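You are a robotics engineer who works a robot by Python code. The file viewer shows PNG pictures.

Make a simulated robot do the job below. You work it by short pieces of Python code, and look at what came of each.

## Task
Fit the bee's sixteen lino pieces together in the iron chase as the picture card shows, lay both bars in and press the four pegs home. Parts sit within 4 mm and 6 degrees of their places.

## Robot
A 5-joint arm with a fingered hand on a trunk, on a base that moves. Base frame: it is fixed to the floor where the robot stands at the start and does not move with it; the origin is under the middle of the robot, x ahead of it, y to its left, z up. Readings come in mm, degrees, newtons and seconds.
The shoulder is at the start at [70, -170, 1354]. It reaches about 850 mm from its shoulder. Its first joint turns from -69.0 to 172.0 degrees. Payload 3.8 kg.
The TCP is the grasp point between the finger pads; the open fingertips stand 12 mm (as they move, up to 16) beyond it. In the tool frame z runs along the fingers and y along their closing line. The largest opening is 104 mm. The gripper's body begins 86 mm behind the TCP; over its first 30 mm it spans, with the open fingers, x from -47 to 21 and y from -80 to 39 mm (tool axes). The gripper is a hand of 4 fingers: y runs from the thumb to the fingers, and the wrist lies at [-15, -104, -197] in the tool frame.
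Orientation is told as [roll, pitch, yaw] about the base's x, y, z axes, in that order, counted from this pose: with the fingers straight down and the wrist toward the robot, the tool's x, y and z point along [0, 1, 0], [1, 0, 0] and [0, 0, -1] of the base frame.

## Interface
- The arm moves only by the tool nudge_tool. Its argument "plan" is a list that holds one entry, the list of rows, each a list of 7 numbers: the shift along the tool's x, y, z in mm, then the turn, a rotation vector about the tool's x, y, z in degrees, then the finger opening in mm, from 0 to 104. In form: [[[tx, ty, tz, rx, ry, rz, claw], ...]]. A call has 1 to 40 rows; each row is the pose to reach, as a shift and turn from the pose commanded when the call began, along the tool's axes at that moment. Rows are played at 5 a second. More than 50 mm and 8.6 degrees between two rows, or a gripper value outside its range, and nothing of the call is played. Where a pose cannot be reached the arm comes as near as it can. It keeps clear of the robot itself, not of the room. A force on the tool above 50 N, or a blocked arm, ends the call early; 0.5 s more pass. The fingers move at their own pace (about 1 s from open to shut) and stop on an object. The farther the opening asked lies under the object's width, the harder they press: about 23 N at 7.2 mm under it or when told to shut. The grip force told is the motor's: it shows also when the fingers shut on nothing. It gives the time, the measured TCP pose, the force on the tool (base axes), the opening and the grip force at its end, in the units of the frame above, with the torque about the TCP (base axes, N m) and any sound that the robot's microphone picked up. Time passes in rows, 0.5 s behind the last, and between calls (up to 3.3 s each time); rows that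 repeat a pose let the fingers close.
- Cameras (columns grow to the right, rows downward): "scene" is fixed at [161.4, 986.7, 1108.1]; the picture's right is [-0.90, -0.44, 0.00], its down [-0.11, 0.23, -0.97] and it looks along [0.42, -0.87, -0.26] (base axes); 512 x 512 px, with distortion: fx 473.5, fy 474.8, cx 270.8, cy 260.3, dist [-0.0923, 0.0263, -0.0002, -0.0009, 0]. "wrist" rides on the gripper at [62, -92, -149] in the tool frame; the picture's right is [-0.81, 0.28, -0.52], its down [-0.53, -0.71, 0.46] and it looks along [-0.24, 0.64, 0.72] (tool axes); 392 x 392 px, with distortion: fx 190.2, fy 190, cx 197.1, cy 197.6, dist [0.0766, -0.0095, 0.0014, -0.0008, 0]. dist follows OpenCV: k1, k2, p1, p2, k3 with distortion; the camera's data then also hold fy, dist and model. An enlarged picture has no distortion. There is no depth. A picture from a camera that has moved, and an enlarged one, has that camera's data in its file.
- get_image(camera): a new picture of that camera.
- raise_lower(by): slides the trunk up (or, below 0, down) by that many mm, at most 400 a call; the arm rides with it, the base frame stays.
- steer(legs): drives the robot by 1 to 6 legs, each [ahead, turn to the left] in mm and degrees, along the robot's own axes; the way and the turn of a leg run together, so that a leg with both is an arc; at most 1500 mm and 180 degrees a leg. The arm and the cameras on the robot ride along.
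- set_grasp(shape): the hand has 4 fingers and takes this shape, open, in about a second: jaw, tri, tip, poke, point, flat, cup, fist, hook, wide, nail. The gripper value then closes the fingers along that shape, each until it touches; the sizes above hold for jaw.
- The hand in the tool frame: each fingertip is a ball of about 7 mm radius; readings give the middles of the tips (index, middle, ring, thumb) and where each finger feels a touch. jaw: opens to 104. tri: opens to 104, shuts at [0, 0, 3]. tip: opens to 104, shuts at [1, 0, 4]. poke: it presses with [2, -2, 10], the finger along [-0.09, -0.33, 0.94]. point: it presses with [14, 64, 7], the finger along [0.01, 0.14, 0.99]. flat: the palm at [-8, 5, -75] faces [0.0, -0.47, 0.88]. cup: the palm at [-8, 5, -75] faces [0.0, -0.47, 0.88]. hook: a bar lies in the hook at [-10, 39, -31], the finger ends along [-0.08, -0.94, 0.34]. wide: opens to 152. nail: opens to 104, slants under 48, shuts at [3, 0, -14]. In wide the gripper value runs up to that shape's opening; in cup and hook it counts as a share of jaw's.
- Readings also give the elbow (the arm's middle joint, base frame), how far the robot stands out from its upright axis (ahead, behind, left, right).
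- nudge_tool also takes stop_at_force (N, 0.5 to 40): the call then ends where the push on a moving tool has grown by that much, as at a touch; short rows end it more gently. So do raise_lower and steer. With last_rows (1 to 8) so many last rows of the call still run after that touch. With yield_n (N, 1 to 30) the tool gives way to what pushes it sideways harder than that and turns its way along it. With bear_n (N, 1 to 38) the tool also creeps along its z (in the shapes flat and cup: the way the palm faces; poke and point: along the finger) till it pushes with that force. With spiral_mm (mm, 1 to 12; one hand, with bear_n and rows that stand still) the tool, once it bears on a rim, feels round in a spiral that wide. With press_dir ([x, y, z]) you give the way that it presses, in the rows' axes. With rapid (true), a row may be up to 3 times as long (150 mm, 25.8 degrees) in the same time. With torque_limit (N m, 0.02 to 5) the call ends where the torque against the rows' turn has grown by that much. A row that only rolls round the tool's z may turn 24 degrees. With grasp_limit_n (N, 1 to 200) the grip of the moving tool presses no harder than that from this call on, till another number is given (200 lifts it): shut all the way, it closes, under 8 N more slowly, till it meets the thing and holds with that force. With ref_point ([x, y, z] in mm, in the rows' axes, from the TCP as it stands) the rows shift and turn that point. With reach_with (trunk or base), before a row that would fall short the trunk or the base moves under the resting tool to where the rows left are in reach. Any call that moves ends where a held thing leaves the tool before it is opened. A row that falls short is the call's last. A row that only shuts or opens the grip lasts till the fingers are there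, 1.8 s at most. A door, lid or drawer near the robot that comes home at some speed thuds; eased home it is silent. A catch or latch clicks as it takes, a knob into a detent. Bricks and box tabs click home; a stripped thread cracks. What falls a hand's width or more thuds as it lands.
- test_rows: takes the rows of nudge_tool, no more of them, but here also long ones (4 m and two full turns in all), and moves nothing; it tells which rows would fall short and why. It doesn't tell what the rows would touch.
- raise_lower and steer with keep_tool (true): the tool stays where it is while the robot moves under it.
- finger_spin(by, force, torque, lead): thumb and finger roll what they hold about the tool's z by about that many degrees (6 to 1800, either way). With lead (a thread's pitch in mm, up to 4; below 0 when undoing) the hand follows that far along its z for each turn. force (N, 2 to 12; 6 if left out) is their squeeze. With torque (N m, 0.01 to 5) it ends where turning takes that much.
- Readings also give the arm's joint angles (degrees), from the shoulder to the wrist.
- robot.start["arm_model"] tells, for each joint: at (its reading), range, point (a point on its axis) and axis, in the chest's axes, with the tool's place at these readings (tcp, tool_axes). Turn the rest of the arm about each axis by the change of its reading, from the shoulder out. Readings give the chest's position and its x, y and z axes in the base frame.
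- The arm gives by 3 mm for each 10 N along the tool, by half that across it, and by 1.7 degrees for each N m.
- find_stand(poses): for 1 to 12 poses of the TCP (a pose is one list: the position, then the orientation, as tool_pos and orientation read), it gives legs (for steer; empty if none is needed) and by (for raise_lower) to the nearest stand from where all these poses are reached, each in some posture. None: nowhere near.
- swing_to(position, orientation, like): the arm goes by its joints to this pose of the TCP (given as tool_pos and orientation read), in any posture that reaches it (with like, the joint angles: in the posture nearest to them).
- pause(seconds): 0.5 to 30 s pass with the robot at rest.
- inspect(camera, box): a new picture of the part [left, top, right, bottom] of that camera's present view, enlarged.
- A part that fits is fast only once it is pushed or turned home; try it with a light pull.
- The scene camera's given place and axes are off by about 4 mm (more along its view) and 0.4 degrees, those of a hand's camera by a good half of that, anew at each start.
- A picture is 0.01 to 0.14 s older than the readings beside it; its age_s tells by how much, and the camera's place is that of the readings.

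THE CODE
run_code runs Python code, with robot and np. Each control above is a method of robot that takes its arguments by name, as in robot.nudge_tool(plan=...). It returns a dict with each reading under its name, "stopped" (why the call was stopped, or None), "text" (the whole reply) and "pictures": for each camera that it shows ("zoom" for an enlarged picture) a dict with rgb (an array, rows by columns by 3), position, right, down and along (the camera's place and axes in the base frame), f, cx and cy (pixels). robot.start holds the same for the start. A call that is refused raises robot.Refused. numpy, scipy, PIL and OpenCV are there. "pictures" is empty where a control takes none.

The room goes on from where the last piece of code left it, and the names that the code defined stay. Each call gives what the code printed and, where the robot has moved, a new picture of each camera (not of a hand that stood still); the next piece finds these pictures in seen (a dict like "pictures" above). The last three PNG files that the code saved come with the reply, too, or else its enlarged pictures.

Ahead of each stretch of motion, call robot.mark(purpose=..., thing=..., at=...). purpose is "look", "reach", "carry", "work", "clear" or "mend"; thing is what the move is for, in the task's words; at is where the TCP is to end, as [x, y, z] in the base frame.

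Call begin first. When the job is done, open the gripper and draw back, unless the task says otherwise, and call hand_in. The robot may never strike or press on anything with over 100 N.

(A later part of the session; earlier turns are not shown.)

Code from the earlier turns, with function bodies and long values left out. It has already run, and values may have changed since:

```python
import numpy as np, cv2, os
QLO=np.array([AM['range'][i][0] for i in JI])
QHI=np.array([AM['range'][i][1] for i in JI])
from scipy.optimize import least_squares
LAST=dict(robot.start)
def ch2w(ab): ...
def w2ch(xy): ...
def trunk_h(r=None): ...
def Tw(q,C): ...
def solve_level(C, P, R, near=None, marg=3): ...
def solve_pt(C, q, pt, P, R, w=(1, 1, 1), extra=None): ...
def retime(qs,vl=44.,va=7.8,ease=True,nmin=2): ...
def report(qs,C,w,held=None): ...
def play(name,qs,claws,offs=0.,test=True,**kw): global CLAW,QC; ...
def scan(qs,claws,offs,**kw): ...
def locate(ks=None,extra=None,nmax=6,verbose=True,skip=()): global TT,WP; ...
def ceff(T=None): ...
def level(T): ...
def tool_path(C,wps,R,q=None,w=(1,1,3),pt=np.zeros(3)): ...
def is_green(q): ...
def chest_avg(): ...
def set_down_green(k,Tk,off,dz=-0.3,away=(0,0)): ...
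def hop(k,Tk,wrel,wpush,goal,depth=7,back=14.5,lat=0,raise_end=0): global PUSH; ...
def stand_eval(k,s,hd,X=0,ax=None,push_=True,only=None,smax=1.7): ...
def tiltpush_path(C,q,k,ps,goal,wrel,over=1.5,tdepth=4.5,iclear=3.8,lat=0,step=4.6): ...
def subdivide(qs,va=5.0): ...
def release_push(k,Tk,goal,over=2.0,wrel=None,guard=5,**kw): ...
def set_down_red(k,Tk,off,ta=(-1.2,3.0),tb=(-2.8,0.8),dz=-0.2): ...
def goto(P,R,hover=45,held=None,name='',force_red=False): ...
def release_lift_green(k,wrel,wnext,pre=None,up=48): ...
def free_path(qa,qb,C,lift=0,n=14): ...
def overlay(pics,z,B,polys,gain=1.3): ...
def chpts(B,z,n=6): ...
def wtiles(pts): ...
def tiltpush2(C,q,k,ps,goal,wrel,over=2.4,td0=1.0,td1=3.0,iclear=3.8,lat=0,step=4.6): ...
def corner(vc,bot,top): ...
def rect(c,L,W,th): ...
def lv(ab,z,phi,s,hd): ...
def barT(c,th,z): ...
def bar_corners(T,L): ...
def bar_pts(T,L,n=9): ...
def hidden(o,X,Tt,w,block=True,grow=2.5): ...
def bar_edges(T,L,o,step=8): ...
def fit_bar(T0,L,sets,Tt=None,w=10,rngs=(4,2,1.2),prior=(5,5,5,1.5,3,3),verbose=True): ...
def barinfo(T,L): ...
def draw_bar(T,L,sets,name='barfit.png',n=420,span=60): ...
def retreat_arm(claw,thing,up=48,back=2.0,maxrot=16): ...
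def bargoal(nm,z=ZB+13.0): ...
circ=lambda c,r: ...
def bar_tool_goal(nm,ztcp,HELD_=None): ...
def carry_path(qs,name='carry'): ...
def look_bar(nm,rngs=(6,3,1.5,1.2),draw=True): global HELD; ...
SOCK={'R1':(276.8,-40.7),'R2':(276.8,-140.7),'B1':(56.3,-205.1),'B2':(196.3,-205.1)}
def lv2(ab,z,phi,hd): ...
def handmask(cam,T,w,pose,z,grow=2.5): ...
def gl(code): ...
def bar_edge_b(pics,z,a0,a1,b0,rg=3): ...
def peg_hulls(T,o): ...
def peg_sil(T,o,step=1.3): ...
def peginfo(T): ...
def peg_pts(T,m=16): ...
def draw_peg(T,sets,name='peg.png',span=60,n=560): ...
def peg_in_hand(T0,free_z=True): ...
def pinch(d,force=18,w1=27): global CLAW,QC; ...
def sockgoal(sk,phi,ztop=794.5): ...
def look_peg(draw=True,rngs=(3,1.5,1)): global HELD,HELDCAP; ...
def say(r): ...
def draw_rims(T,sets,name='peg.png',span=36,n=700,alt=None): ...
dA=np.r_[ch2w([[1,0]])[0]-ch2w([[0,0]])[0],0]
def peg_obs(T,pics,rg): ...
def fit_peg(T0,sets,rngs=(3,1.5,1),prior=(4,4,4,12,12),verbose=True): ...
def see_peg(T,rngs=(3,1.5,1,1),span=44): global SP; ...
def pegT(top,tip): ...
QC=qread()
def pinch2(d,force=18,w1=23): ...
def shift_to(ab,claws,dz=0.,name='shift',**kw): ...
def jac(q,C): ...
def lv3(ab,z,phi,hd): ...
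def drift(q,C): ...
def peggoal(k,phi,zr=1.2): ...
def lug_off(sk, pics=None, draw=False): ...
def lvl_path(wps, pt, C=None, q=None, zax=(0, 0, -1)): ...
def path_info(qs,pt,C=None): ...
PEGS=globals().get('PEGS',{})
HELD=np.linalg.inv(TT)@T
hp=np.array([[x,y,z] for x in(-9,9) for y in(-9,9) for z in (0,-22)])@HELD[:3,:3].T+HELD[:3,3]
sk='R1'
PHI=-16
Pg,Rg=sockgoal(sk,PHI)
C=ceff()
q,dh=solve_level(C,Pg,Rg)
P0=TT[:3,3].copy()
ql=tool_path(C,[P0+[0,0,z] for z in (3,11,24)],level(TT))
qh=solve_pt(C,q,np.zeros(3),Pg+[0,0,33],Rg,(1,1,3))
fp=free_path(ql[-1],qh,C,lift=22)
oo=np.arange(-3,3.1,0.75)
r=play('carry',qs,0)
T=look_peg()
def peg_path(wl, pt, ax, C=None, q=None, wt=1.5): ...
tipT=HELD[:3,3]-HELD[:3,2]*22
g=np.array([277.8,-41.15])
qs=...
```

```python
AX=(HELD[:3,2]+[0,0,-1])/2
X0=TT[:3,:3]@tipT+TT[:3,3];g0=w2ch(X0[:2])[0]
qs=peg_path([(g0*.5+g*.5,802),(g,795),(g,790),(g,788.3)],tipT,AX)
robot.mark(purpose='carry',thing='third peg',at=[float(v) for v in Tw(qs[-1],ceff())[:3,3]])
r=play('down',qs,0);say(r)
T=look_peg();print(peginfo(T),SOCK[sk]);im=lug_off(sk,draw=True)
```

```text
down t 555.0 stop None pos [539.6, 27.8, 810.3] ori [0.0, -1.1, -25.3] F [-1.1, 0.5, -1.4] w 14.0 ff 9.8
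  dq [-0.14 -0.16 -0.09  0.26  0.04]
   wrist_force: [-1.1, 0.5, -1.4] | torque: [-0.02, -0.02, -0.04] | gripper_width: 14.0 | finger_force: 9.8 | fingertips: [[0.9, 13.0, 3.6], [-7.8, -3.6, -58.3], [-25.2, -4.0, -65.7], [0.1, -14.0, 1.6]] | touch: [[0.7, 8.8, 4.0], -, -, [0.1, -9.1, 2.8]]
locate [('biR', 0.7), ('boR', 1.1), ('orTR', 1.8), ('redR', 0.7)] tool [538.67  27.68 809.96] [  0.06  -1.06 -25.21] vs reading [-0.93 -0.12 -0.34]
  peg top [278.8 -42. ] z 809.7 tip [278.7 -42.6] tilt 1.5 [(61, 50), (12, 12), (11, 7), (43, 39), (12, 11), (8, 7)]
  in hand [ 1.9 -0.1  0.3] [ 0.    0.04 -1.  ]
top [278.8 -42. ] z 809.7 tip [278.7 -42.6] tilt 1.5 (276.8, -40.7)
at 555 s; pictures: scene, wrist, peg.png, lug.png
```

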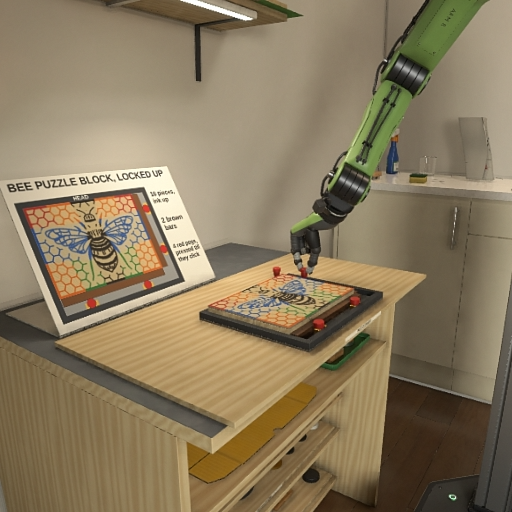

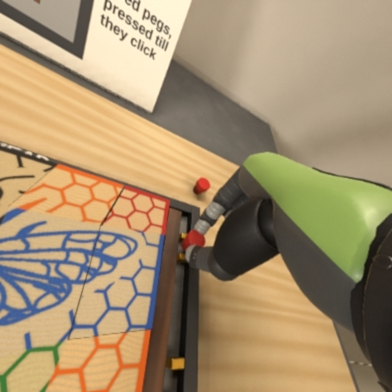

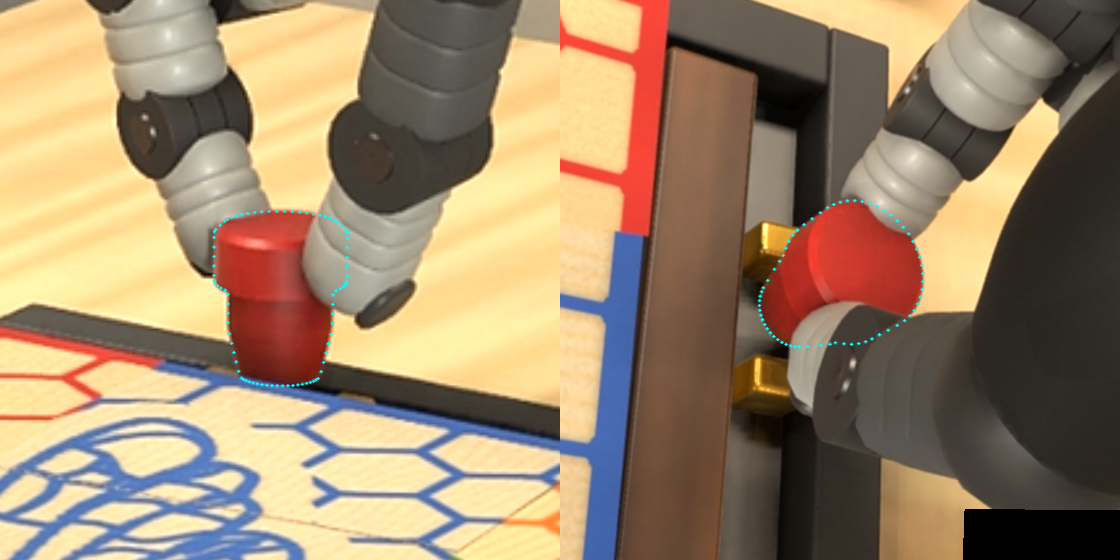

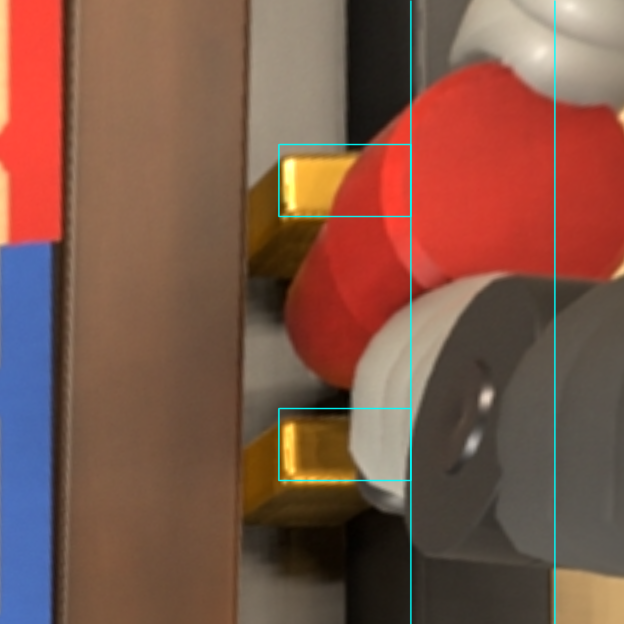

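```python
tipT=HELD[:3,3]-HELD[:3,2]*22;AX=(HELD[:3,2]+[0,0,-1])/2
qs=peg_path([(g+[.1,-.2],787.4),(g,785.8),(g+[-.3,0],783.6),(g+[-.6,0],782.3)],tipT,AX)
robot.mark(purpose='carry',thing='third peg',at=[float(v) for v in Tw(qs[-1],ceff())[:3,3]])
r=play('enter',qs,0,grasp_limit_n=12);say(r)
T=look_peg();print(peginfo(T),SOCK[sk]);im=lug_off(sk,draw=True)
```

```text
enter t 556.1 stop None pos [539.8, 28.0, 805.7] ori [0.1, -1.1, -26.6] F [-0.1, 0.5, 1.6] w 14.1 ff 12.1
  dq [-0.14  0.11  0.07  0.17  0.21]
   wrist_force: [-0.1, 0.5, 1.6] | torque: [0.0, -0.03, 0.01] | gripper_width: 14.1 | finger_force: 12.1 | fingertips: [[2.2, 11.7, 3.3], [-7.8, -3.6, -58.3], [-25.2, -4.0, -65.7], [0.1, -14.0, 1.6]] | touch: [[0.4, 9.0, 4.2], -, -, [0.5, -8.5, 2.8]]
locate [('biR', 0.5), ('boR', 0.9), ('orTR', 2.0), ('redR', 0.7)] tool [540.16  28.3  804.59] [  0.13  -1.06 -26.47] vs reading [ 0.36  0.3  -1.11]
  peg top [277.6 -40.7] z 804.3 tip [276.9 -40.8] tilt 2.0 [(37, 30), (12, 11), (11, 10), (39, 36), (14, 14), (9, 8)]
  in hand [ 2.2 -0.3  0.3] [-0.03  0.03 -1.  ]
top [277.6 -40.7] z 804.3 tip [276.9 -40.8] tilt 2.0 (276.8, -40.7)
at 556 s; pictures: scene, wrist, peg.png, lug.png
```

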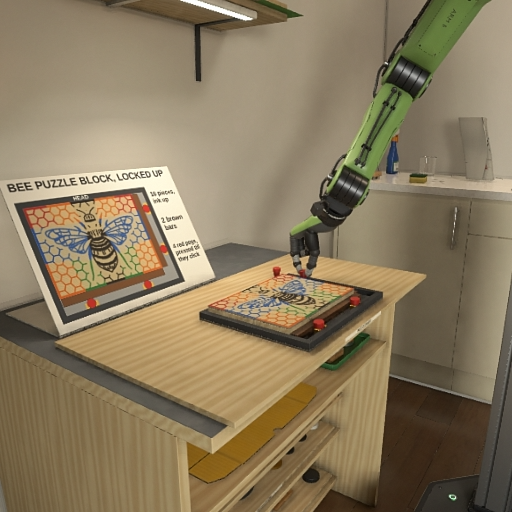

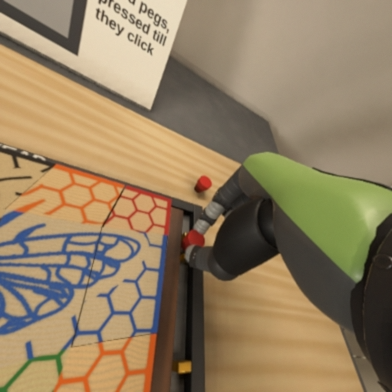

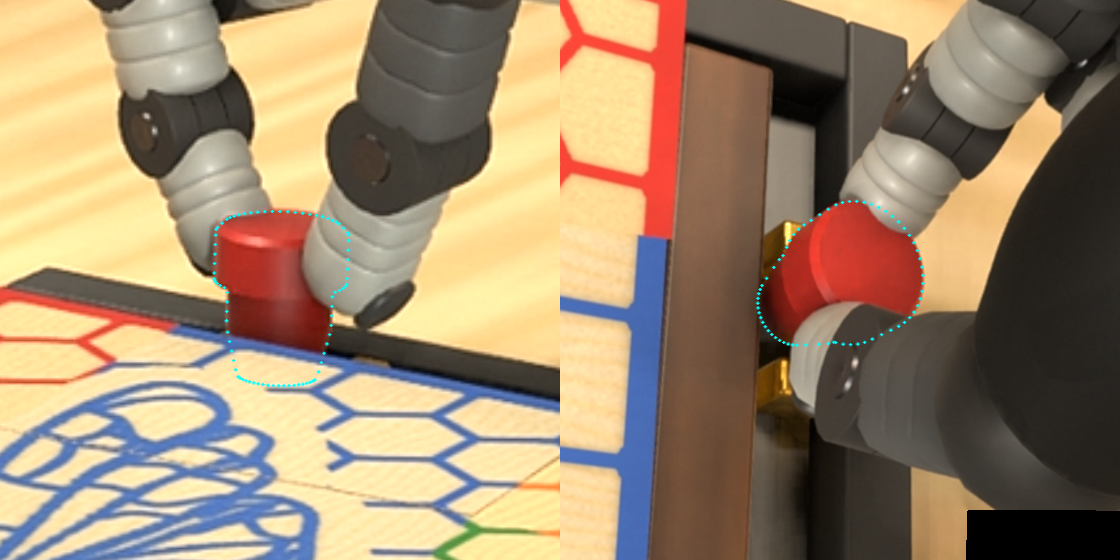

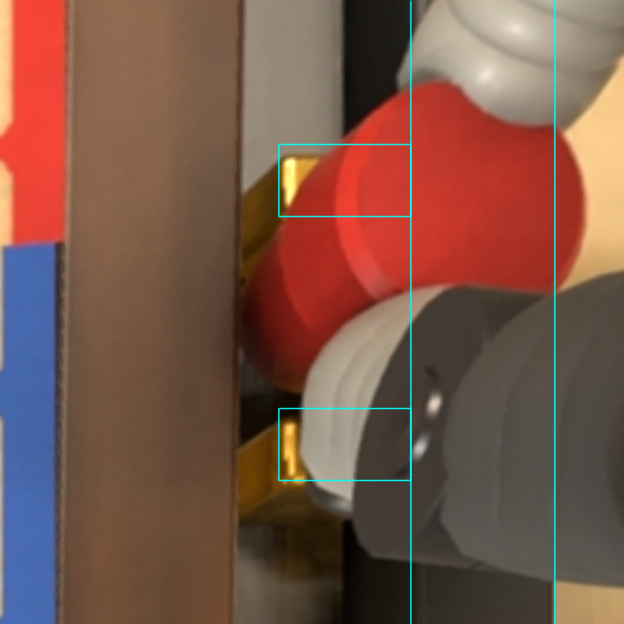

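```python
top=HELD[:3,3].copy();g=np.array([277.0,-41.0]);AX=np.array([0,0,-1.])*.5+HELD[:3,2]*.5
wl=[(g+[.2,.1],802.6),(g,801),(g+[.3,-.8],799.5),(g+[.6,-1.5],798),(g+[.65,-1.7],796.3),(g+[.65,-1.7],796.3)]
qs=peg_path(wl,top,AX);path_info(qs,top)
robot.mark(purpose='work',thing='third peg',at=[float(v) for v in Tw(qs[-1],ceff())[:3,3]])
r=play('push',qs,0,grasp_limit_n=14);say(r)
T=look_peg();print(peginfo(T),SOCK[sk])
```

```text
[277.2 -40.9] 802.6 [ -0.8  -1.  -25.2]
    [277. -41.] 801.0 [ -0.8  -1.  -25.5]
    [277.3 -41.8] 799.5 [ -0.8  -1.  -26. ]
    [277.6 -42.5] 798.0 [ -0.8  -1.  -26.5]
    [277.7 -42.7] 796.3 [ -0.8  -1.  -26.8]
    [277.7 -42.7] 796.3 [ -0.8  -1.  -26.8]
push t 557.5 stop None pos [537.8, 28.2, 800.0] ori [-0.7, -1.4, -27.1] F [2.3, -0.5, 8.5] w 14.2 ff 14.5
  dq [-0.41  0.21  0.49 -0.48  0.35]
   wrist_force: [2.3, -0.5, 8.5] | torque: [-0.01, -0.07, 0.04] | gripper_width: 14.2 | finger_force: 14.5 | fingertips: [[1.4, 11.5, 3.4], [-8.8, -2.3, -59.9], [-25.2, -4.0, -65.7], [1.2, -13.8, 1.9]] | touch: [[0.0, 9.0, 4.2], -, -, [0.7, -9.7, 1.5]]
locate [('biR', 0.6), ('boR', 0.8), ('orTR', 1.9), ('redR', 0.8)] tool [537.94  27.81 799.45] [ -0.85  -1.24 -26.83] vs reading [ 0.14 -0.39 -0.55]
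  peg top [279.  -42.5] z 799.9 tip [277.2 -41.2] tilt 5.8 [(29, 26), (12, 12), (11, 11), (43, 29), (14, 14), (10, 9)]
  in hand [ 1.8  0.2 -0.4] [-0.11 -0.01 -0.99]
top [279.  -42.5] z 799.9 tip [277.2 -41.2] tilt 5.8 (276.8, -40.7)
at 557 s; pictures: scene, wrist, peg.png
```

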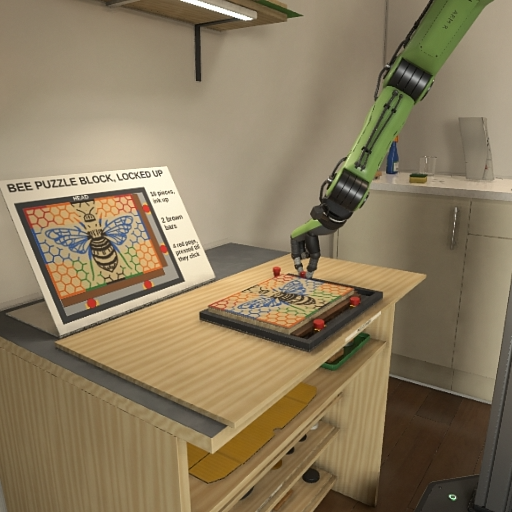

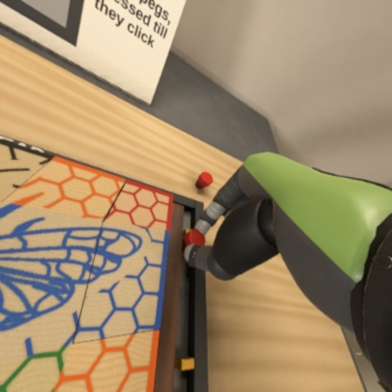

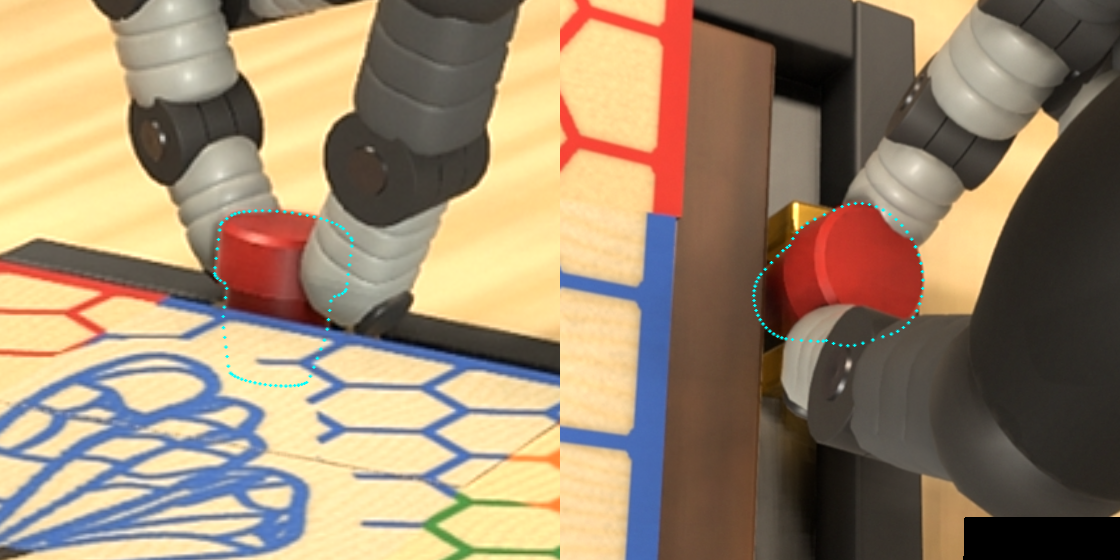

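```python
top=HELD[:3,3].copy();X0=TT[:3,:3]@top+TT[:3,3];g0=w2ch(X0[:2])[0];z0=X0[2]
d=np.array([-1.8,1.4])
qs=lvl_path([np.r_[ch2w([g0+d*s])[0],z0-z] for s,z in ((.6,.5),(1,1.3),(1,2.0),(1,2.0))],top,zax=TT[:3,2]);path_info(qs,top)
robot.mark(purpose='work',thing='third peg',at=[float(v) for v in Tw(qs[-1],ceff())[:3,3]])
r=play('push',qs,0,grasp_limit_n=15);say(r)
T=look_peg();print(peginfo(T),SOCK[sk])
```

```text
[277.9 -41.7] 799.4 [ -0.8  -1.2 -26.7]
    [277.2 -41.1] 798.6 [ -0.8  -1.2 -26.7]
    [277.2 -41.1] 797.9 [ -0.8  -1.2 -26.9]
    [277.2 -41.1] 797.9 [ -0.8  -1.2 -26.9]
push t 558.3 stop None pos [538.9, 28.4, 797.7] ori [-0.7, -1.4, -27.2] F [-0.6, -2.0, 8.8] w 15.2 ff 15.1
  dq [-0.09 -0.12  0.24 -0.27  0.13]
   wrist_force: [-0.6, -2.0, 8.8] | torque: [0.02, -0.01, -0.06] | gripper_width: 15.2 | finger_force: 15.1 | fingertips: [[3.3, 12.9, 4.3], [-8.8, -2.3, -59.9], [-25.2, -4.0, -65.7], [0.3, -13.4, 2.4]] | touch: [[2.9, 9.7, 4.1], -, -, [1.1, -8.4, 1.2]]
locate [('biR', 0.5), ('boR', 0.7), ('orTR', 1.7), ('redR', 0.6)] tool [538.18  28.79 797.79] [ -0.9  -1.4 -27.2] vs reading [-0.72  0.39  0.09]
  peg top [277.2 -41.5] z 798.7 tip [277.2 -41.5] tilt 0.2 [(26, 20), (14, 13), (11, 8), (34, 27), (14, 14), (8, 7)]
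  in hand [ 2.8  0.8 -0.9] [-0.01  0.03 -1.  ]
top [277.2 -41.5] z 798.7 tip [277.2 -41.5] tilt 0.2 (276.8, -40.7)
at 558 s; pictures: scene, wrist, peg.png
```

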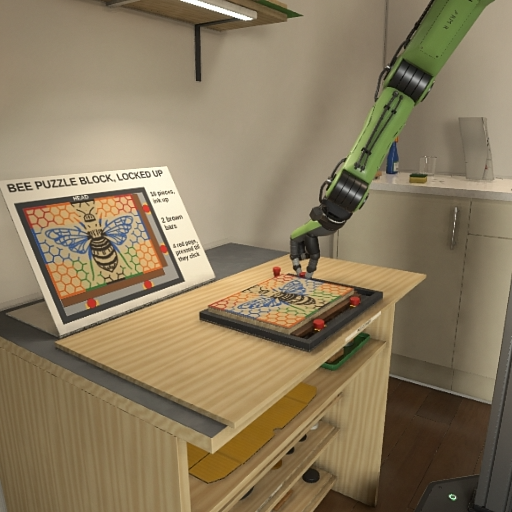

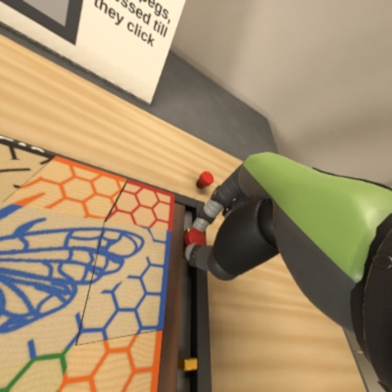

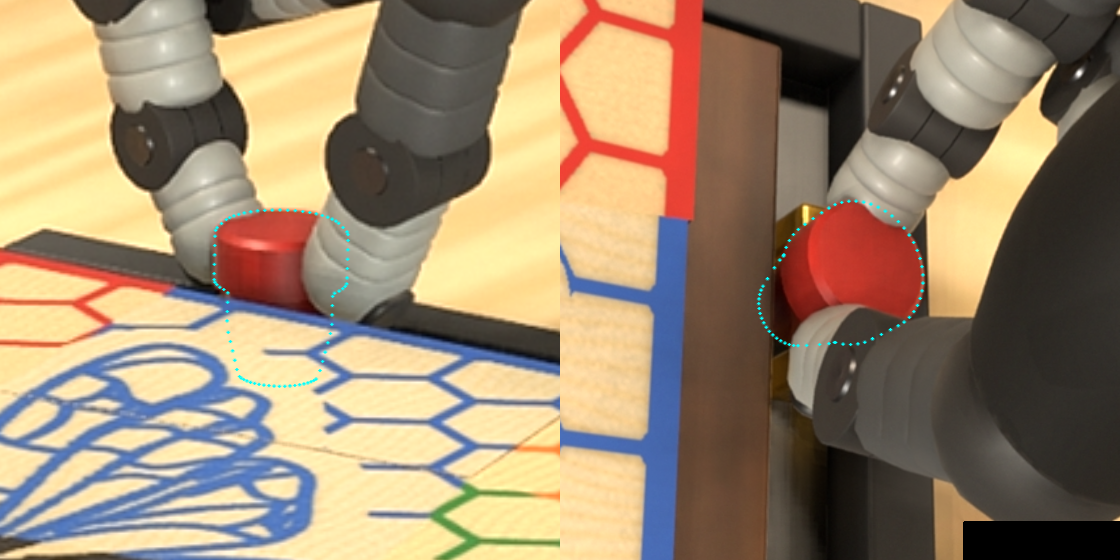

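```python
top=HELD[:3,3].copy();X0=TT[:3,:3]@top+TT[:3,3];g0=w2ch(X0[:2])[0];z0=X0[2]
d=np.array([0.4,-0.3])
qs=lvl_path([np.r_[ch2w([g0+d*s])[0],z0-z] for s,z in ((.3,1.7),(.7,3.3),(1,4.9),(1,4.9))],top,zax=TT[:3,2])
robot.mark(purpose='work',thing='third peg',at=[float(v) for v in Tw(qs[-1],ceff())[:3,3]])
r=play('push',qs,0,grasp_limit_n=15);say(r)
T=look_peg();print(peginfo(T),SOCK[sk])
```

```text
push t 559.4 stop None pos [538.6, 30.7, 795.5] ori [-0.5, -1.7, -28.3] F [0.8, -1.0, 18.0] w 15.2 ff 15.2
  dq [-0.36  0.41  0.57 -0.11  0.48]
   wrist_force: [0.8, -1.0, 18.0] | torque: [-0.03, -0.15, -0.03] | gripper_width: 15.2 | finger_force: 15.2 | fingertips: [[3.5, 11.8, 3.4], [-8.8, -2.3, -59.9], [-25.2, -4.0, -65.7], [-0.1, -14.3, 2.0]] | touch: [[3.9, 11.4, 5.7], -, -, [1.2, -9.7, 2.3]]
locate [('biR', 0.6), ('boR', 0.9), ('orTR', 1.9), ('redR', 0.8)] tool [538.75  28.99 796.01] [ -0.55  -1.64 -28.27] vs reading [ 0.15 -1.71  0.51]
  peg top [276.9 -41.5] z 798.6 tip [277.2 -41.9] tilt 1.2 [(28, 22), (12, 12), (8, 1), (33, 29), (13, 13), (8, 7)]
  in hand [ 2.6  0.2 -2.6] [ 0.01  0.04 -1.  ]
top [276.9 -41.5] z 798.6 tip [277.2 -41.9] tilt 1.2 (276.8, -40.7)
at 559 s; pictures: scene, wrist, peg.png
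```

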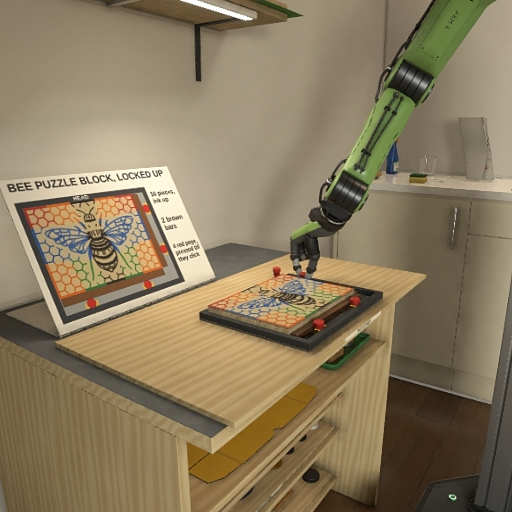

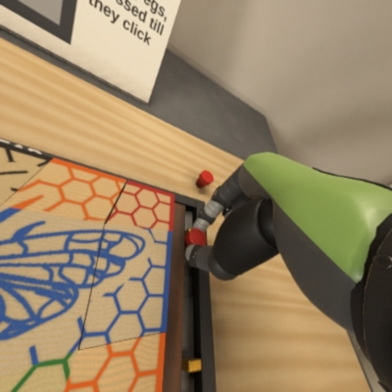

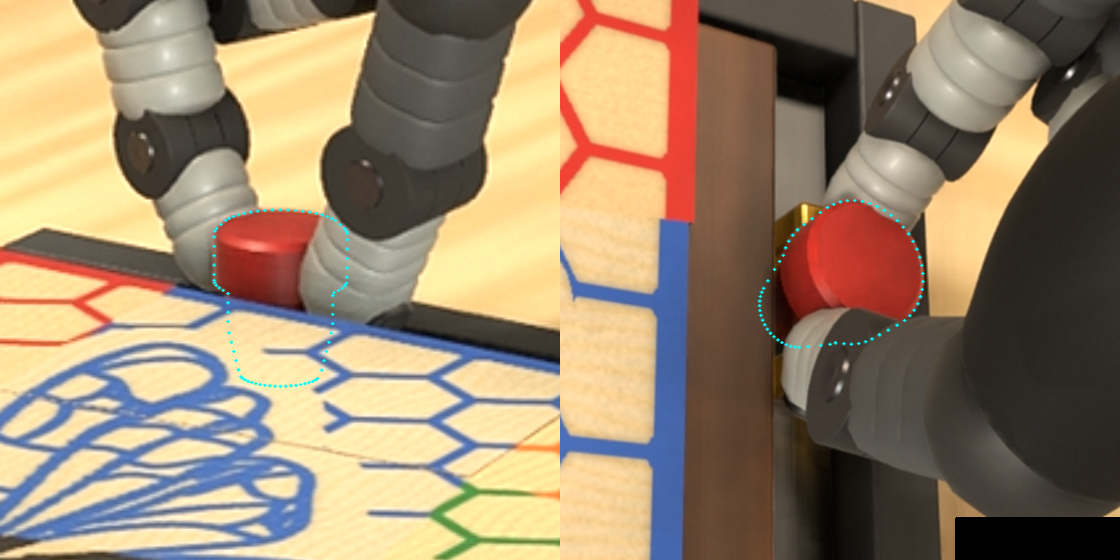

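```python
Tp_=T
PP=np.array([0.35,-1.0,0.])
X0=TT[:3,:3]@PP+TT[:3,3];g0=w2ch(X0[:2])[0];z0=X0[2];gp=w2ch(T[:2,3])[0];print(g0,gp)
d=gp-g0+[-.8,1.5]
wl=[(g0+[-.4,.7],z0+3),(g0+[-.8,1.5],z0+5),(g0+[-.8,1.5],z0+6),(g0+[-.8,1.5],z0+13),(g0+d*.7,z0+18.5),(g0+d,z0+19.5),(g0+d,z0+19.5)]
qs=lvl_path([np.r_[ch2w([a_])[0],z_] for a_,z_ in wl],PP,zax=TT[:3,2]*.5+np.array([0,0,-.5]));path_info(qs,PP)
robot.mark(purpose='work',thing='third peg',at=[float(v) for v in Tw(qs[-1],ceff())[:3,3]])
r=play('rise',qs,[32,32,32,32,32,9.5,9.5],grasp_limit_n=10);say(r)
T=see_peg(Tp_)
```

```text
[278.69 -43.41] [276.92 -41.55]
    [278.3 -42.7] 799.0 [ -0.3  -0.8 -25.7]
    [277.9 -41.9] 801.0 [ -0.3  -0.8 -25.1]
    [277.9 -41.9] 802.0 [ -0.3  -0.8 -24.9]
    [277.9 -41.9] 809.0 [ -0.3  -0.8 -23.5]
    [276.9 -41.1] 814.5 [ -0.4  -0.8 -22.2]
    [276.1 -40. ] 815.5 [ -0.4  -0.8 -21.7]
    [276.1 -40. ] 815.5 [ -0.4  -0.8 -21.7]
rise t 561.3 stop None pos [543.4, 31.4, 810.6] ori [-0.5, -0.3, -21.4] F [-0.2, -0.3, 0.5] w 9.3 ff 0.1
  dq [ 0.9  -0.61 -1.27  0.84 -1.23]
   wrist_force: [-0.2, -0.3, 0.5] | torque: [0.02, -0.03, 0.0] | gripper_width: 9.3 | finger_force: 0.1 | fingertips: [[1.6, 12.9, 3.9], [-9.7, -3.7, -46.8], [-25.4, -7.1, -56.4], [0.4, -13.6, 2.6]]
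locate [('biR', 0.5), ('boR', 0.7), ('orTR', 1.9), ('redR', 0.8)] tool [543.59  32.09 809.28] [ -0.65  -0.21 -21.4 ] vs reading [ 0.19  0.69 -1.32]
  peg top [277.  -41.6] z 798.6 tip [277.2 -41.4] tilt 0.5 [(29, 21), (15, 10), (10, 8), (36, 29), (8, 8), (9, 6)]
  in tool [-2.05 -2.92 10.71] TCP [275.56 -38.27] 809.3
at 561 s; pictures: scene, wrist, peg.png
```

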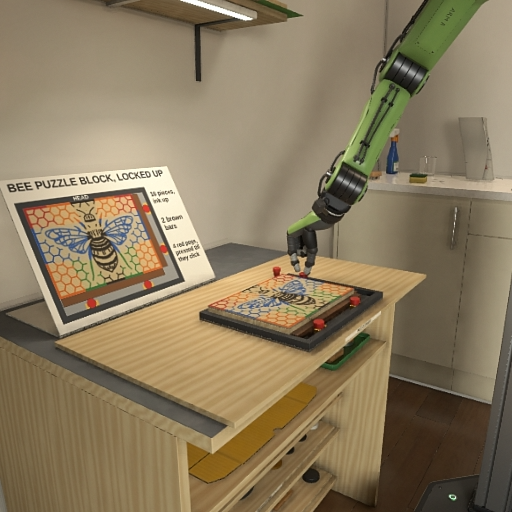

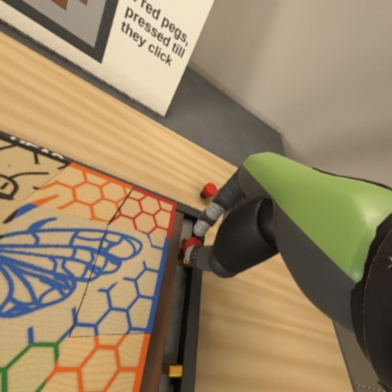

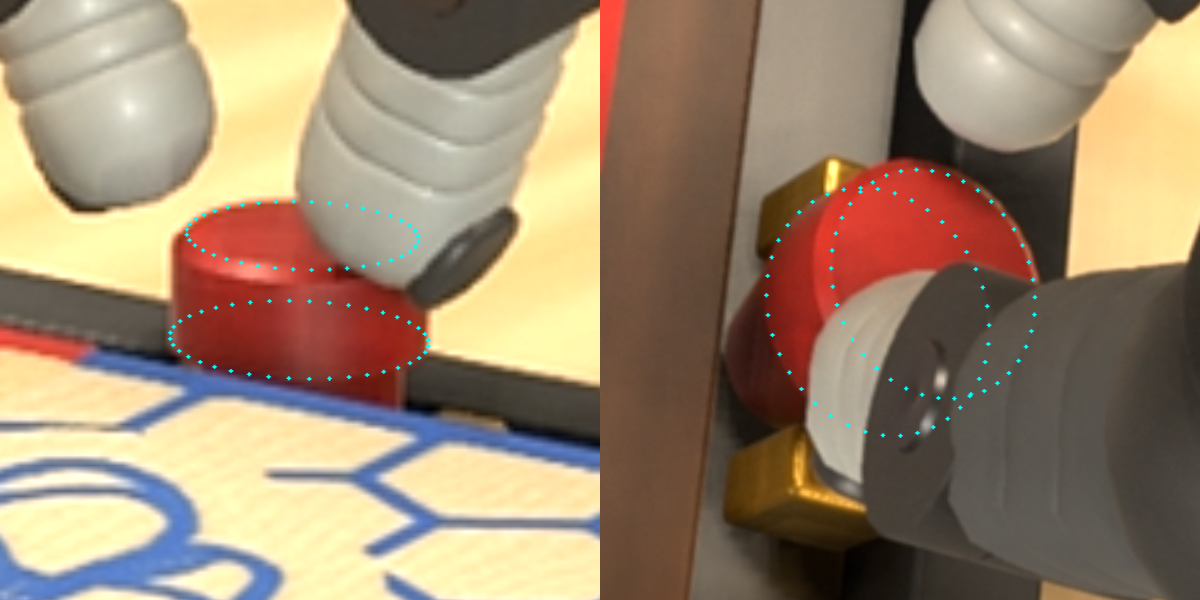

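```python
Tp_=T;PP=np.array([0.8,-0.6,0.])
X0=TT[:3,:3]@PP+TT[:3,3];g0=w2ch(X0[:2])[0];z0=X0[2];gp=w2ch(T[:2,3])[0];d=gp-g0;print(d)
wl=[(g0+d*.3,z0+2.2),(g0+d*.8,z0+3),(g0+d,z0+2.8),(g0+d,z0+2.8)]
qs=lvl_path([np.r_[ch2w([a_])[0],z_] for a_,z_ in wl],PP,zax=TT[:3,2]);path_info(qs,PP)
robot.mark(purpose='work',thing='third peg',at=[float(v) for v in Tw(qs[-1],ceff())[:3,3]])
r=play('centre',qs,[9.5,3,3,3]);say(r)
T=see_peg(Tp_)
```

```text
[ 2.4  -2.88]
    [275.4 -39.5] 811.5 [ -0.6  -0.2 -21.2]
    [276.6 -41. ] 812.3 [ -0.6  -0.2 -21.4]
    [277.  -41.6] 812.1 [ -0.6  -0.2 -21.6]
    [277.  -41.6] 812.1 [ -0.6  -0.2 -21.6]
centre t 562.3 stop None pos [539.8, 30.0, 812.1] ori [-0.4, -0.3, -21.9] F [0.1, -0.4, -0.3] w 2.5 ff 0.1
  dq [-0.08  0.09  0.25 -0.22  0.38]
   wrist_force: [0.1, -0.4, -0.3] | torque: [0.02, -0.02, 0.0] | gripper_width: 2.5 | finger_force: 0.1 | fingertips: [[0.6, 8.8, 3.8], [-9.7, -3.7, -46.8], [-25.3, -7.1, -54.3], [0.6, -9.7, 2.9]]
locate [('biR', 0.4), ('boR', 0.7), ('orTR', 2.0), ('redR', 0.7)] tool [539.8   30.46 812.57] [ -0.46  -0.17 -21.89] vs reading [0.   0.46 0.47]
  peg top [276.9 -41.7] z 798.6 tip [276.8 -41.4] tilt 0.8 [(48, 39), (20, 12), (10, 9), (26, 19), (14, 14), (9, 9)]
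  in tool [ 0.94 -0.14 13.94] TCP [277.75 -41.77] 812.6
at 562 s; pictures: scene, wrist, peg.png
```

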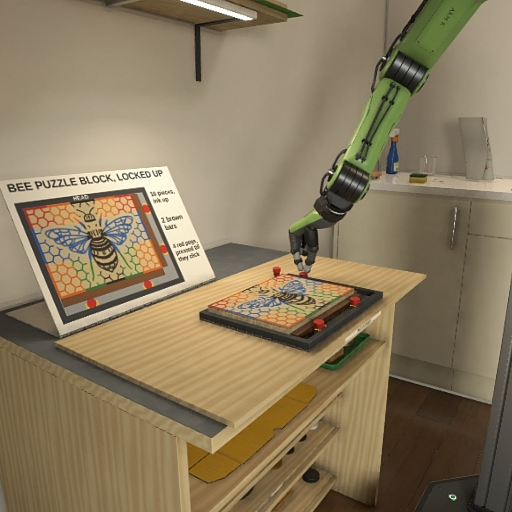

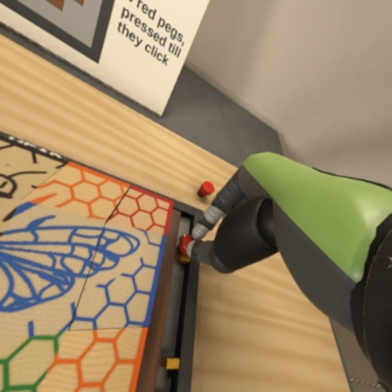

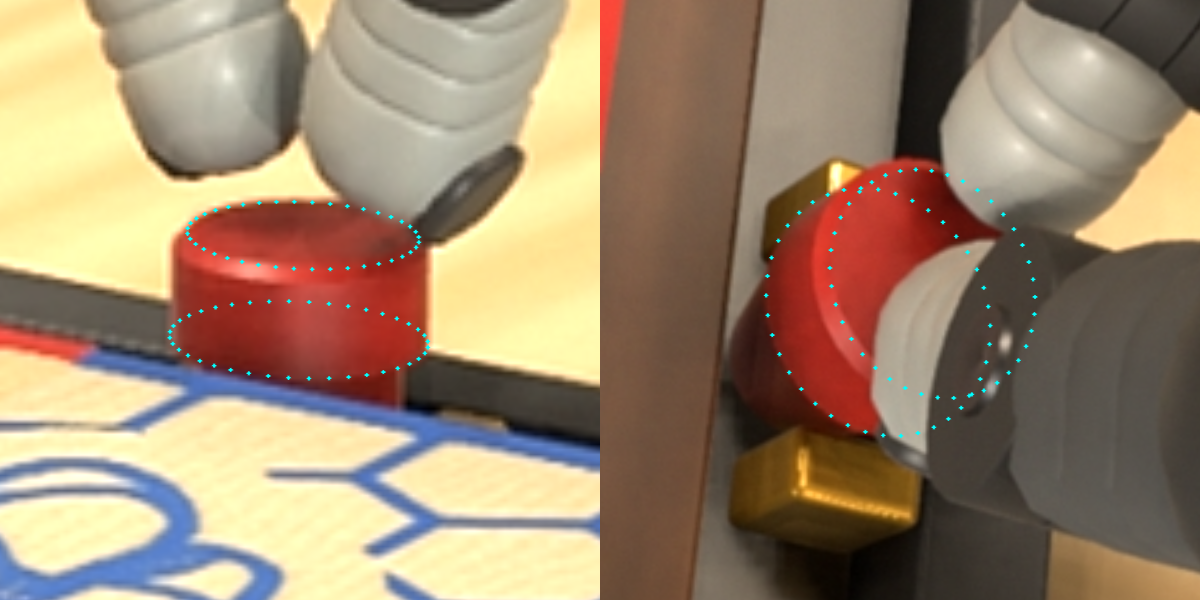

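```python
Tp_=T
X0=TT[:3,:3]@PP+TT[:3,3];g0=w2ch(X0[:2])[0];z0=X0[2]
wl=[(g0+np.array([.1,-.2])*s,z0-z) for s,z in ((0,2.6),(.2,4.8),(.5,7),(.8,9.2),(1,11.3),(1,11.3))]
qs=lvl_path([np.r_[ch2w([a_])[0],z_] for a_,z_ in wl],PP,zax=TT[:3,2])
robot.mark(purpose='work',thing='third peg',at=[float(v) for v in Tw(qs[-1],ceff())[:3,3]])
r=play('press',qs,3);say(r)
T0=Tp_.copy();T0[2,3]-=2 if 'snap' in r['text'] else 0
T=see_peg(T0)
```

```text
press t 563.9 stop None pos [540.3, 29.5, 803.8] ori [-0.3, -0.5, -24.1] F [0.2, -0.9, 10.4] w 5.6 ff 6.9
  dq [-0.21  0.17  0.38 -0.16  0.16]
  !! heard: snap
   wrist_force: [0.2, -0.9, 10.4] | torque: [-0.03, 0.0, -0.03] | gripper_width: 5.6 | finger_force: 6.9 | fingertips: [[0.6, 8.8, 3.8], [-9.7, -3.7, -46.8], [-25.3, -7.1, -54.3], [-0.4, -8.8, 2.5]] | touch: [[0.6, 8.1, 9.0], -, -, [-0.8, -8.0, 9.0]] | heard: snap
locate [('biR', 0.5), ('boR', 0.7), ('orTR', 2.1), ('redR', 0.8)] tool [539.25  30.35 803.61] [ -0.41  -0.45 -24.1 ] vs reading [-1.05  0.85 -0.19]
  peg top [277.  -41.9] z 794.4 tip [277.2 -42.2] tilt 1.0 [(16, 9), (15, 15), (0, 0), (19, 13), (11, 11), (6, 2)]
  in tool [1.12 0.03 9.16] TCP [277.93 -42.3 ] 803.6
at 564 s; pictures: scene, wrist, peg.png
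```

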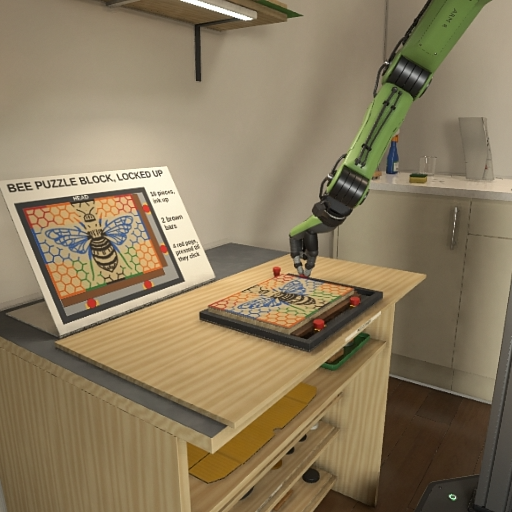

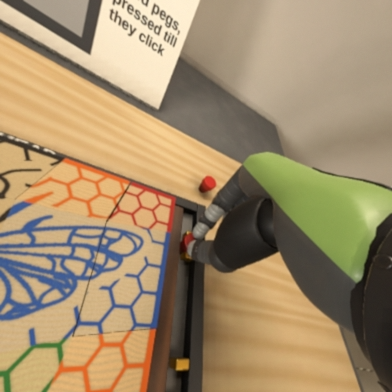

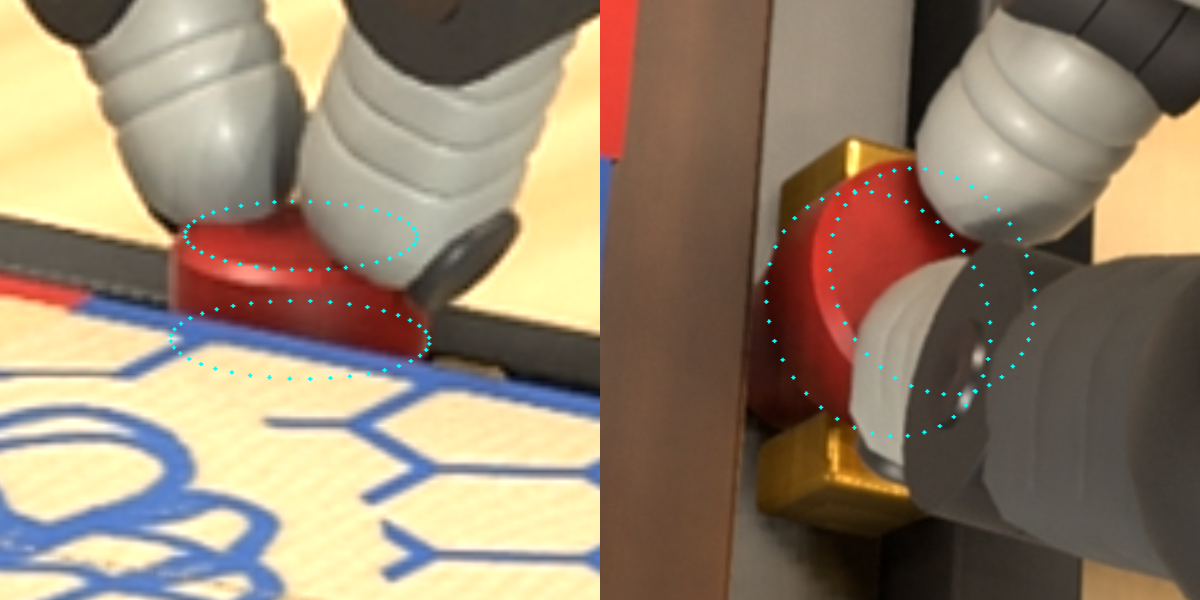

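```python
Tp_=T;PP=np.array([1.0,-0.4,0.])
X0=TT[:3,:3]@PP+TT[:3,3];g0=w2ch(X0[:2])[0];z0=X0[2];gp=w2ch(T[:2,3])[0];d=gp-g0;print(d)
wl=[(g0,z0+4.5),(g0+d*.5,z0+7),(g0+d,z0+7),(g0+d,z0+2),(g0+d,z0-2),(g0+d,z0-3.2)]
qs=lvl_path([np.r_[ch2w([a_])[0],z_] for a_,z_ in wl],PP,zax=TT[:3,2])
robot.mark(purpose='reach',thing='third peg',at=[float(v) for v in Tw(qs[-1],ceff())[:3,3]])
r=play('round',qs,[3,28,28,28,28,28]);say(r)
T=see_peg(Tp_)
```

```text
[0.09 0.5 ]
round t 565.4 stop None pos [540.9, 30.4, 799.1] ori [-0.5, -0.2, -24.5] F [-0.3, 0.4, -0.1] w 28.8 ff 0.0
  dq [ 0.14 -0.16 -0.38  0.43 -0.42]
   wrist_force: [-0.3, 0.4, -0.1] | torque: [0.02, -0.02, -0.01] | gripper_width: 28.8 | finger_force: 0.0 | fingertips: [[-0.1, 21.1, 4.2], [-9.7, -3.7, -46.8], [-25.3, -7.1, -54.3], [0.4, -22.1, 2.5]]
locate [('biR', 0.5), ('boR', 0.7), ('orTR', 2.2), ('redR', 0.8)] tool [539.94  30.01 798.  ] [ -0.56  -0.21 -24.43] vs reading [-0.96 -0.39 -1.1 ]
  peg top [277.  -41.6] z 794.5 tip [277.5 -41.7] tilt 1.4 [(32, 25), (20, 20), (0, 0), (48, 36), (18, 15), (6, 3)]
  in tool [ 1.18 -0.38  3.46] TCP [278.17 -41.57] 798.0
at 565 s; pictures: scene, wrist, peg.png
```

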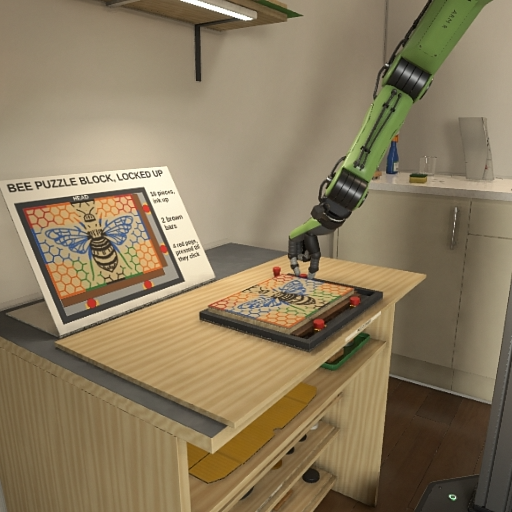

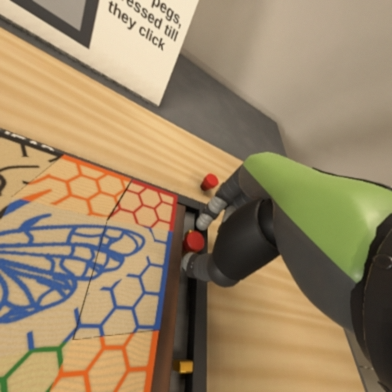

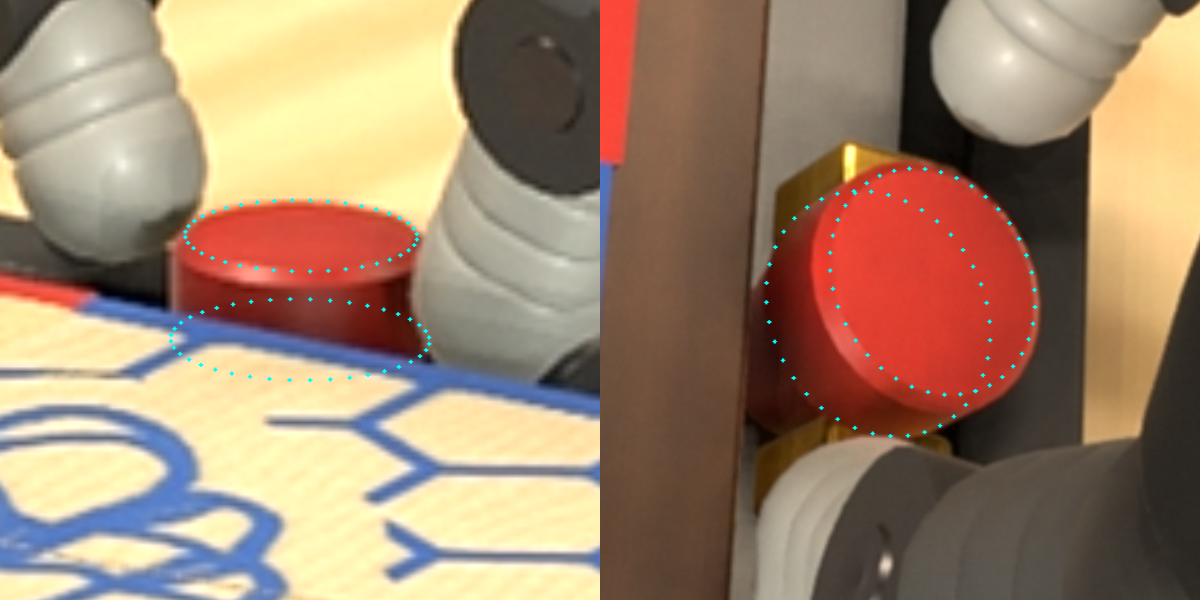

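```python
Tp_=T
X0=TT[:3,:3]@PP+TT[:3,3];g0=w2ch(X0[:2])[0];z0=X0[2]
wl=[(g0,z0-1.4)]*4+[(g0,z0-.4),(g0,z0+.6),(g0,z0+.6),(g0,z0+.6)]
qs=lvl_path([np.r_[ch2w([a_])[0],z_] for a_,z_ in wl],PP,zax=TT[:3,2]);qs[1:4]=qs[0];qs[6:]=qs[5]
robot.mark(purpose='work',thing='third peg',at=[float(v) for v in Tw(qs[-1],ceff())[:3,3]])
r=play('pull',qs,[24,0,0,0,0,0,0,0],grasp_limit_n=12);say(r)
T=see_peg(Tp_)
```

```text
pull t 568.1 stop None pos [541.1, 30.0, 798.6] ori [-0.5, -0.1, -24.5] F [-0.3, -1.2, -4.6] w 15.9 ff 11.9
  dq [ 0.15 -0.19 -0.28  0.01 -0.02]
   wrist_force: [-0.3, -1.2, -4.6] | mean force: [-0.53, -1.03, -3.95] | torque: [-0.01, 0.05, -0.02] | gripper_width: 15.9 | finger_force: 11.9 | fingertips: [[0.7, 12.8, 4.2], [-8.3, -3.3, -58.2], [-25.1, -5.2, -64.8], [-0.3, -14.6, 3.1]] | touch: [[1.4, 8.3, 3.8], -, -, [1.5, -9.8, 4.4]]
locate [('biR', 0.6), ('boR', 0.6), ('orTR', 2.0), ('redR', 0.7)] tool [540.14  29.57 797.34] [ -0.53  -0.19 -24.47] vs reading [-0.96 -0.43 -1.26]
  peg top [276.8 -41.7] z 794.6 tip [277.5 -42.3] tilt 2.2 [(18, 14), (12, 12), (0, 0), (30, 23), (11, 11), (2, 0)]
  in tool [ 1.61 -0.9   2.71] TCP [278.57 -41.3 ] 797.3
at 568 s; pictures: scene, wrist, peg.png
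```

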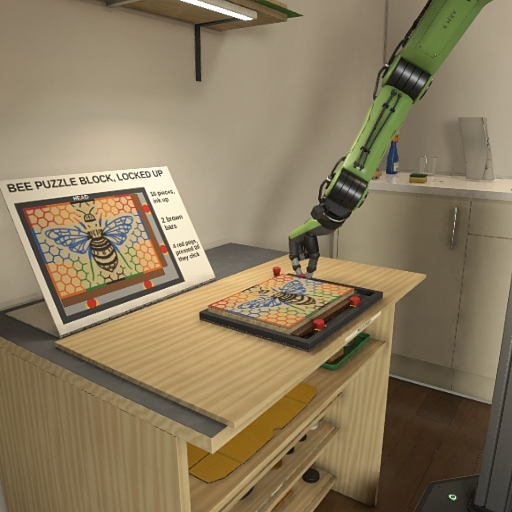

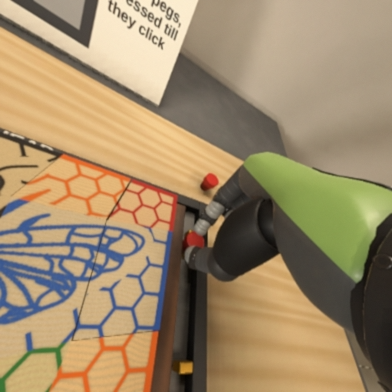

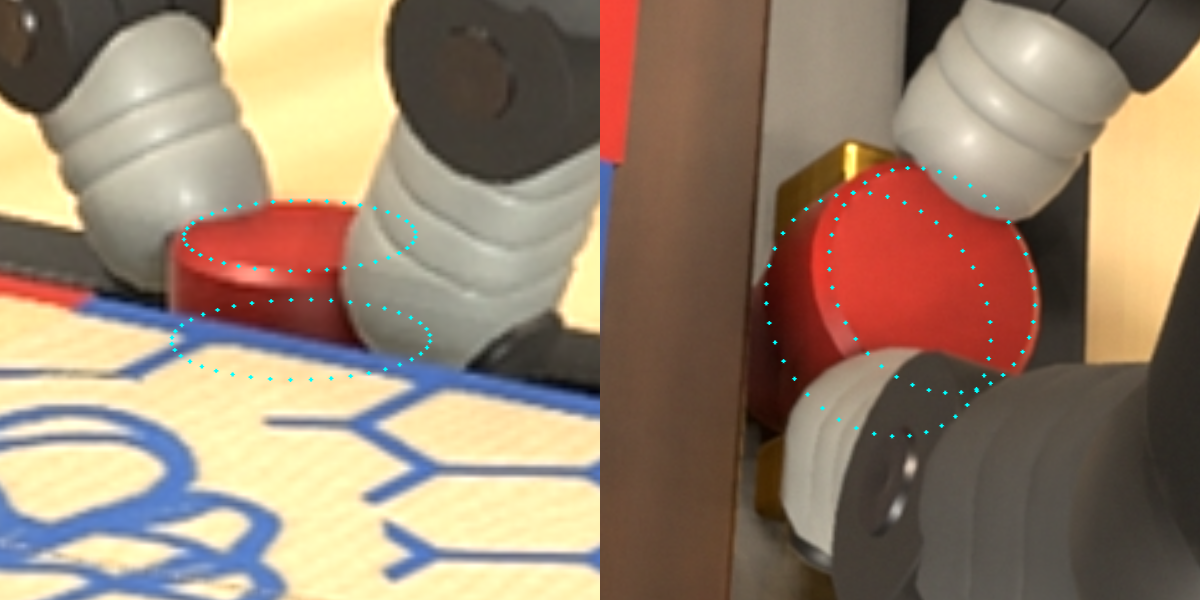

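```python
PEGS['R1']=T;k='peg3';C=chest_avg();print(trunk_h())
for phi in (20,25,30,35,40,45,50,55):
    Pg,Rg=peggoal(k,phi);a_=solve_level(C,Pg,Rg)
    if a_: print('pick',phi,a_[0].round(),round(a_[1],1),is_green(a_[0]))
for phi in (-35,-30,-25,-22,-20,-18,-15,-10):
    Pg,Rg=sockgoal('R2',phi);a_=solve_level(C,Pg,Rg)
    if a_: print('place',phi,a_[0].round(),round(a_[1],1),is_green(a_[0]),drift(a_[0],C).round(2))
print(QLO,QHI,QC.round())
```

```text
1442.0
pick 35 [-22.  39.  18.  21.  75.] 26.9 False
pick 40 [-26.  40.  23.  22.  74.] 17.1 False
pick 45 [-30.  42.  27.  23.  73.] 5.8 False
pick 50 [-34.  43.  31.  25.  71.] -6.5 False
pick 55 [-37.  45.  33.  28.  70.] -19.2 False
place -35 [-41.  31.  93. -78. 140.] -16.4 True [-0.04  0.13  0.09]
place -30 [-46.  34. 100. -79. 139.] -44.0 True [-0.05  0.11  0.09]
place -25 [-51.  38. 107. -80. 140.] -70.5 True [-0.04  0.08  0.08]
place -22 [-54.  41. 111. -80. 140.] -86.1 True [-0.04  0.07  0.07]
place -20 [-56.  43. 113. -80. 141.] -96.6 True [-0.04  0.06  0.07]
place -18 [-58.  45. 115. -80. 142.] -107.2 True [-0.04  0.05  0.06]
place -15 [-62.  49. 119. -79. 144.] -123.6 True [-0.03  0.04  0.06]
[ -66.  -23.    2. -115. -172.] [170. 147. 144. 115. 172.] [-41.  39.  78. -54. 127.]
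at 568 s; pictures: none, as the robot has not moved
```

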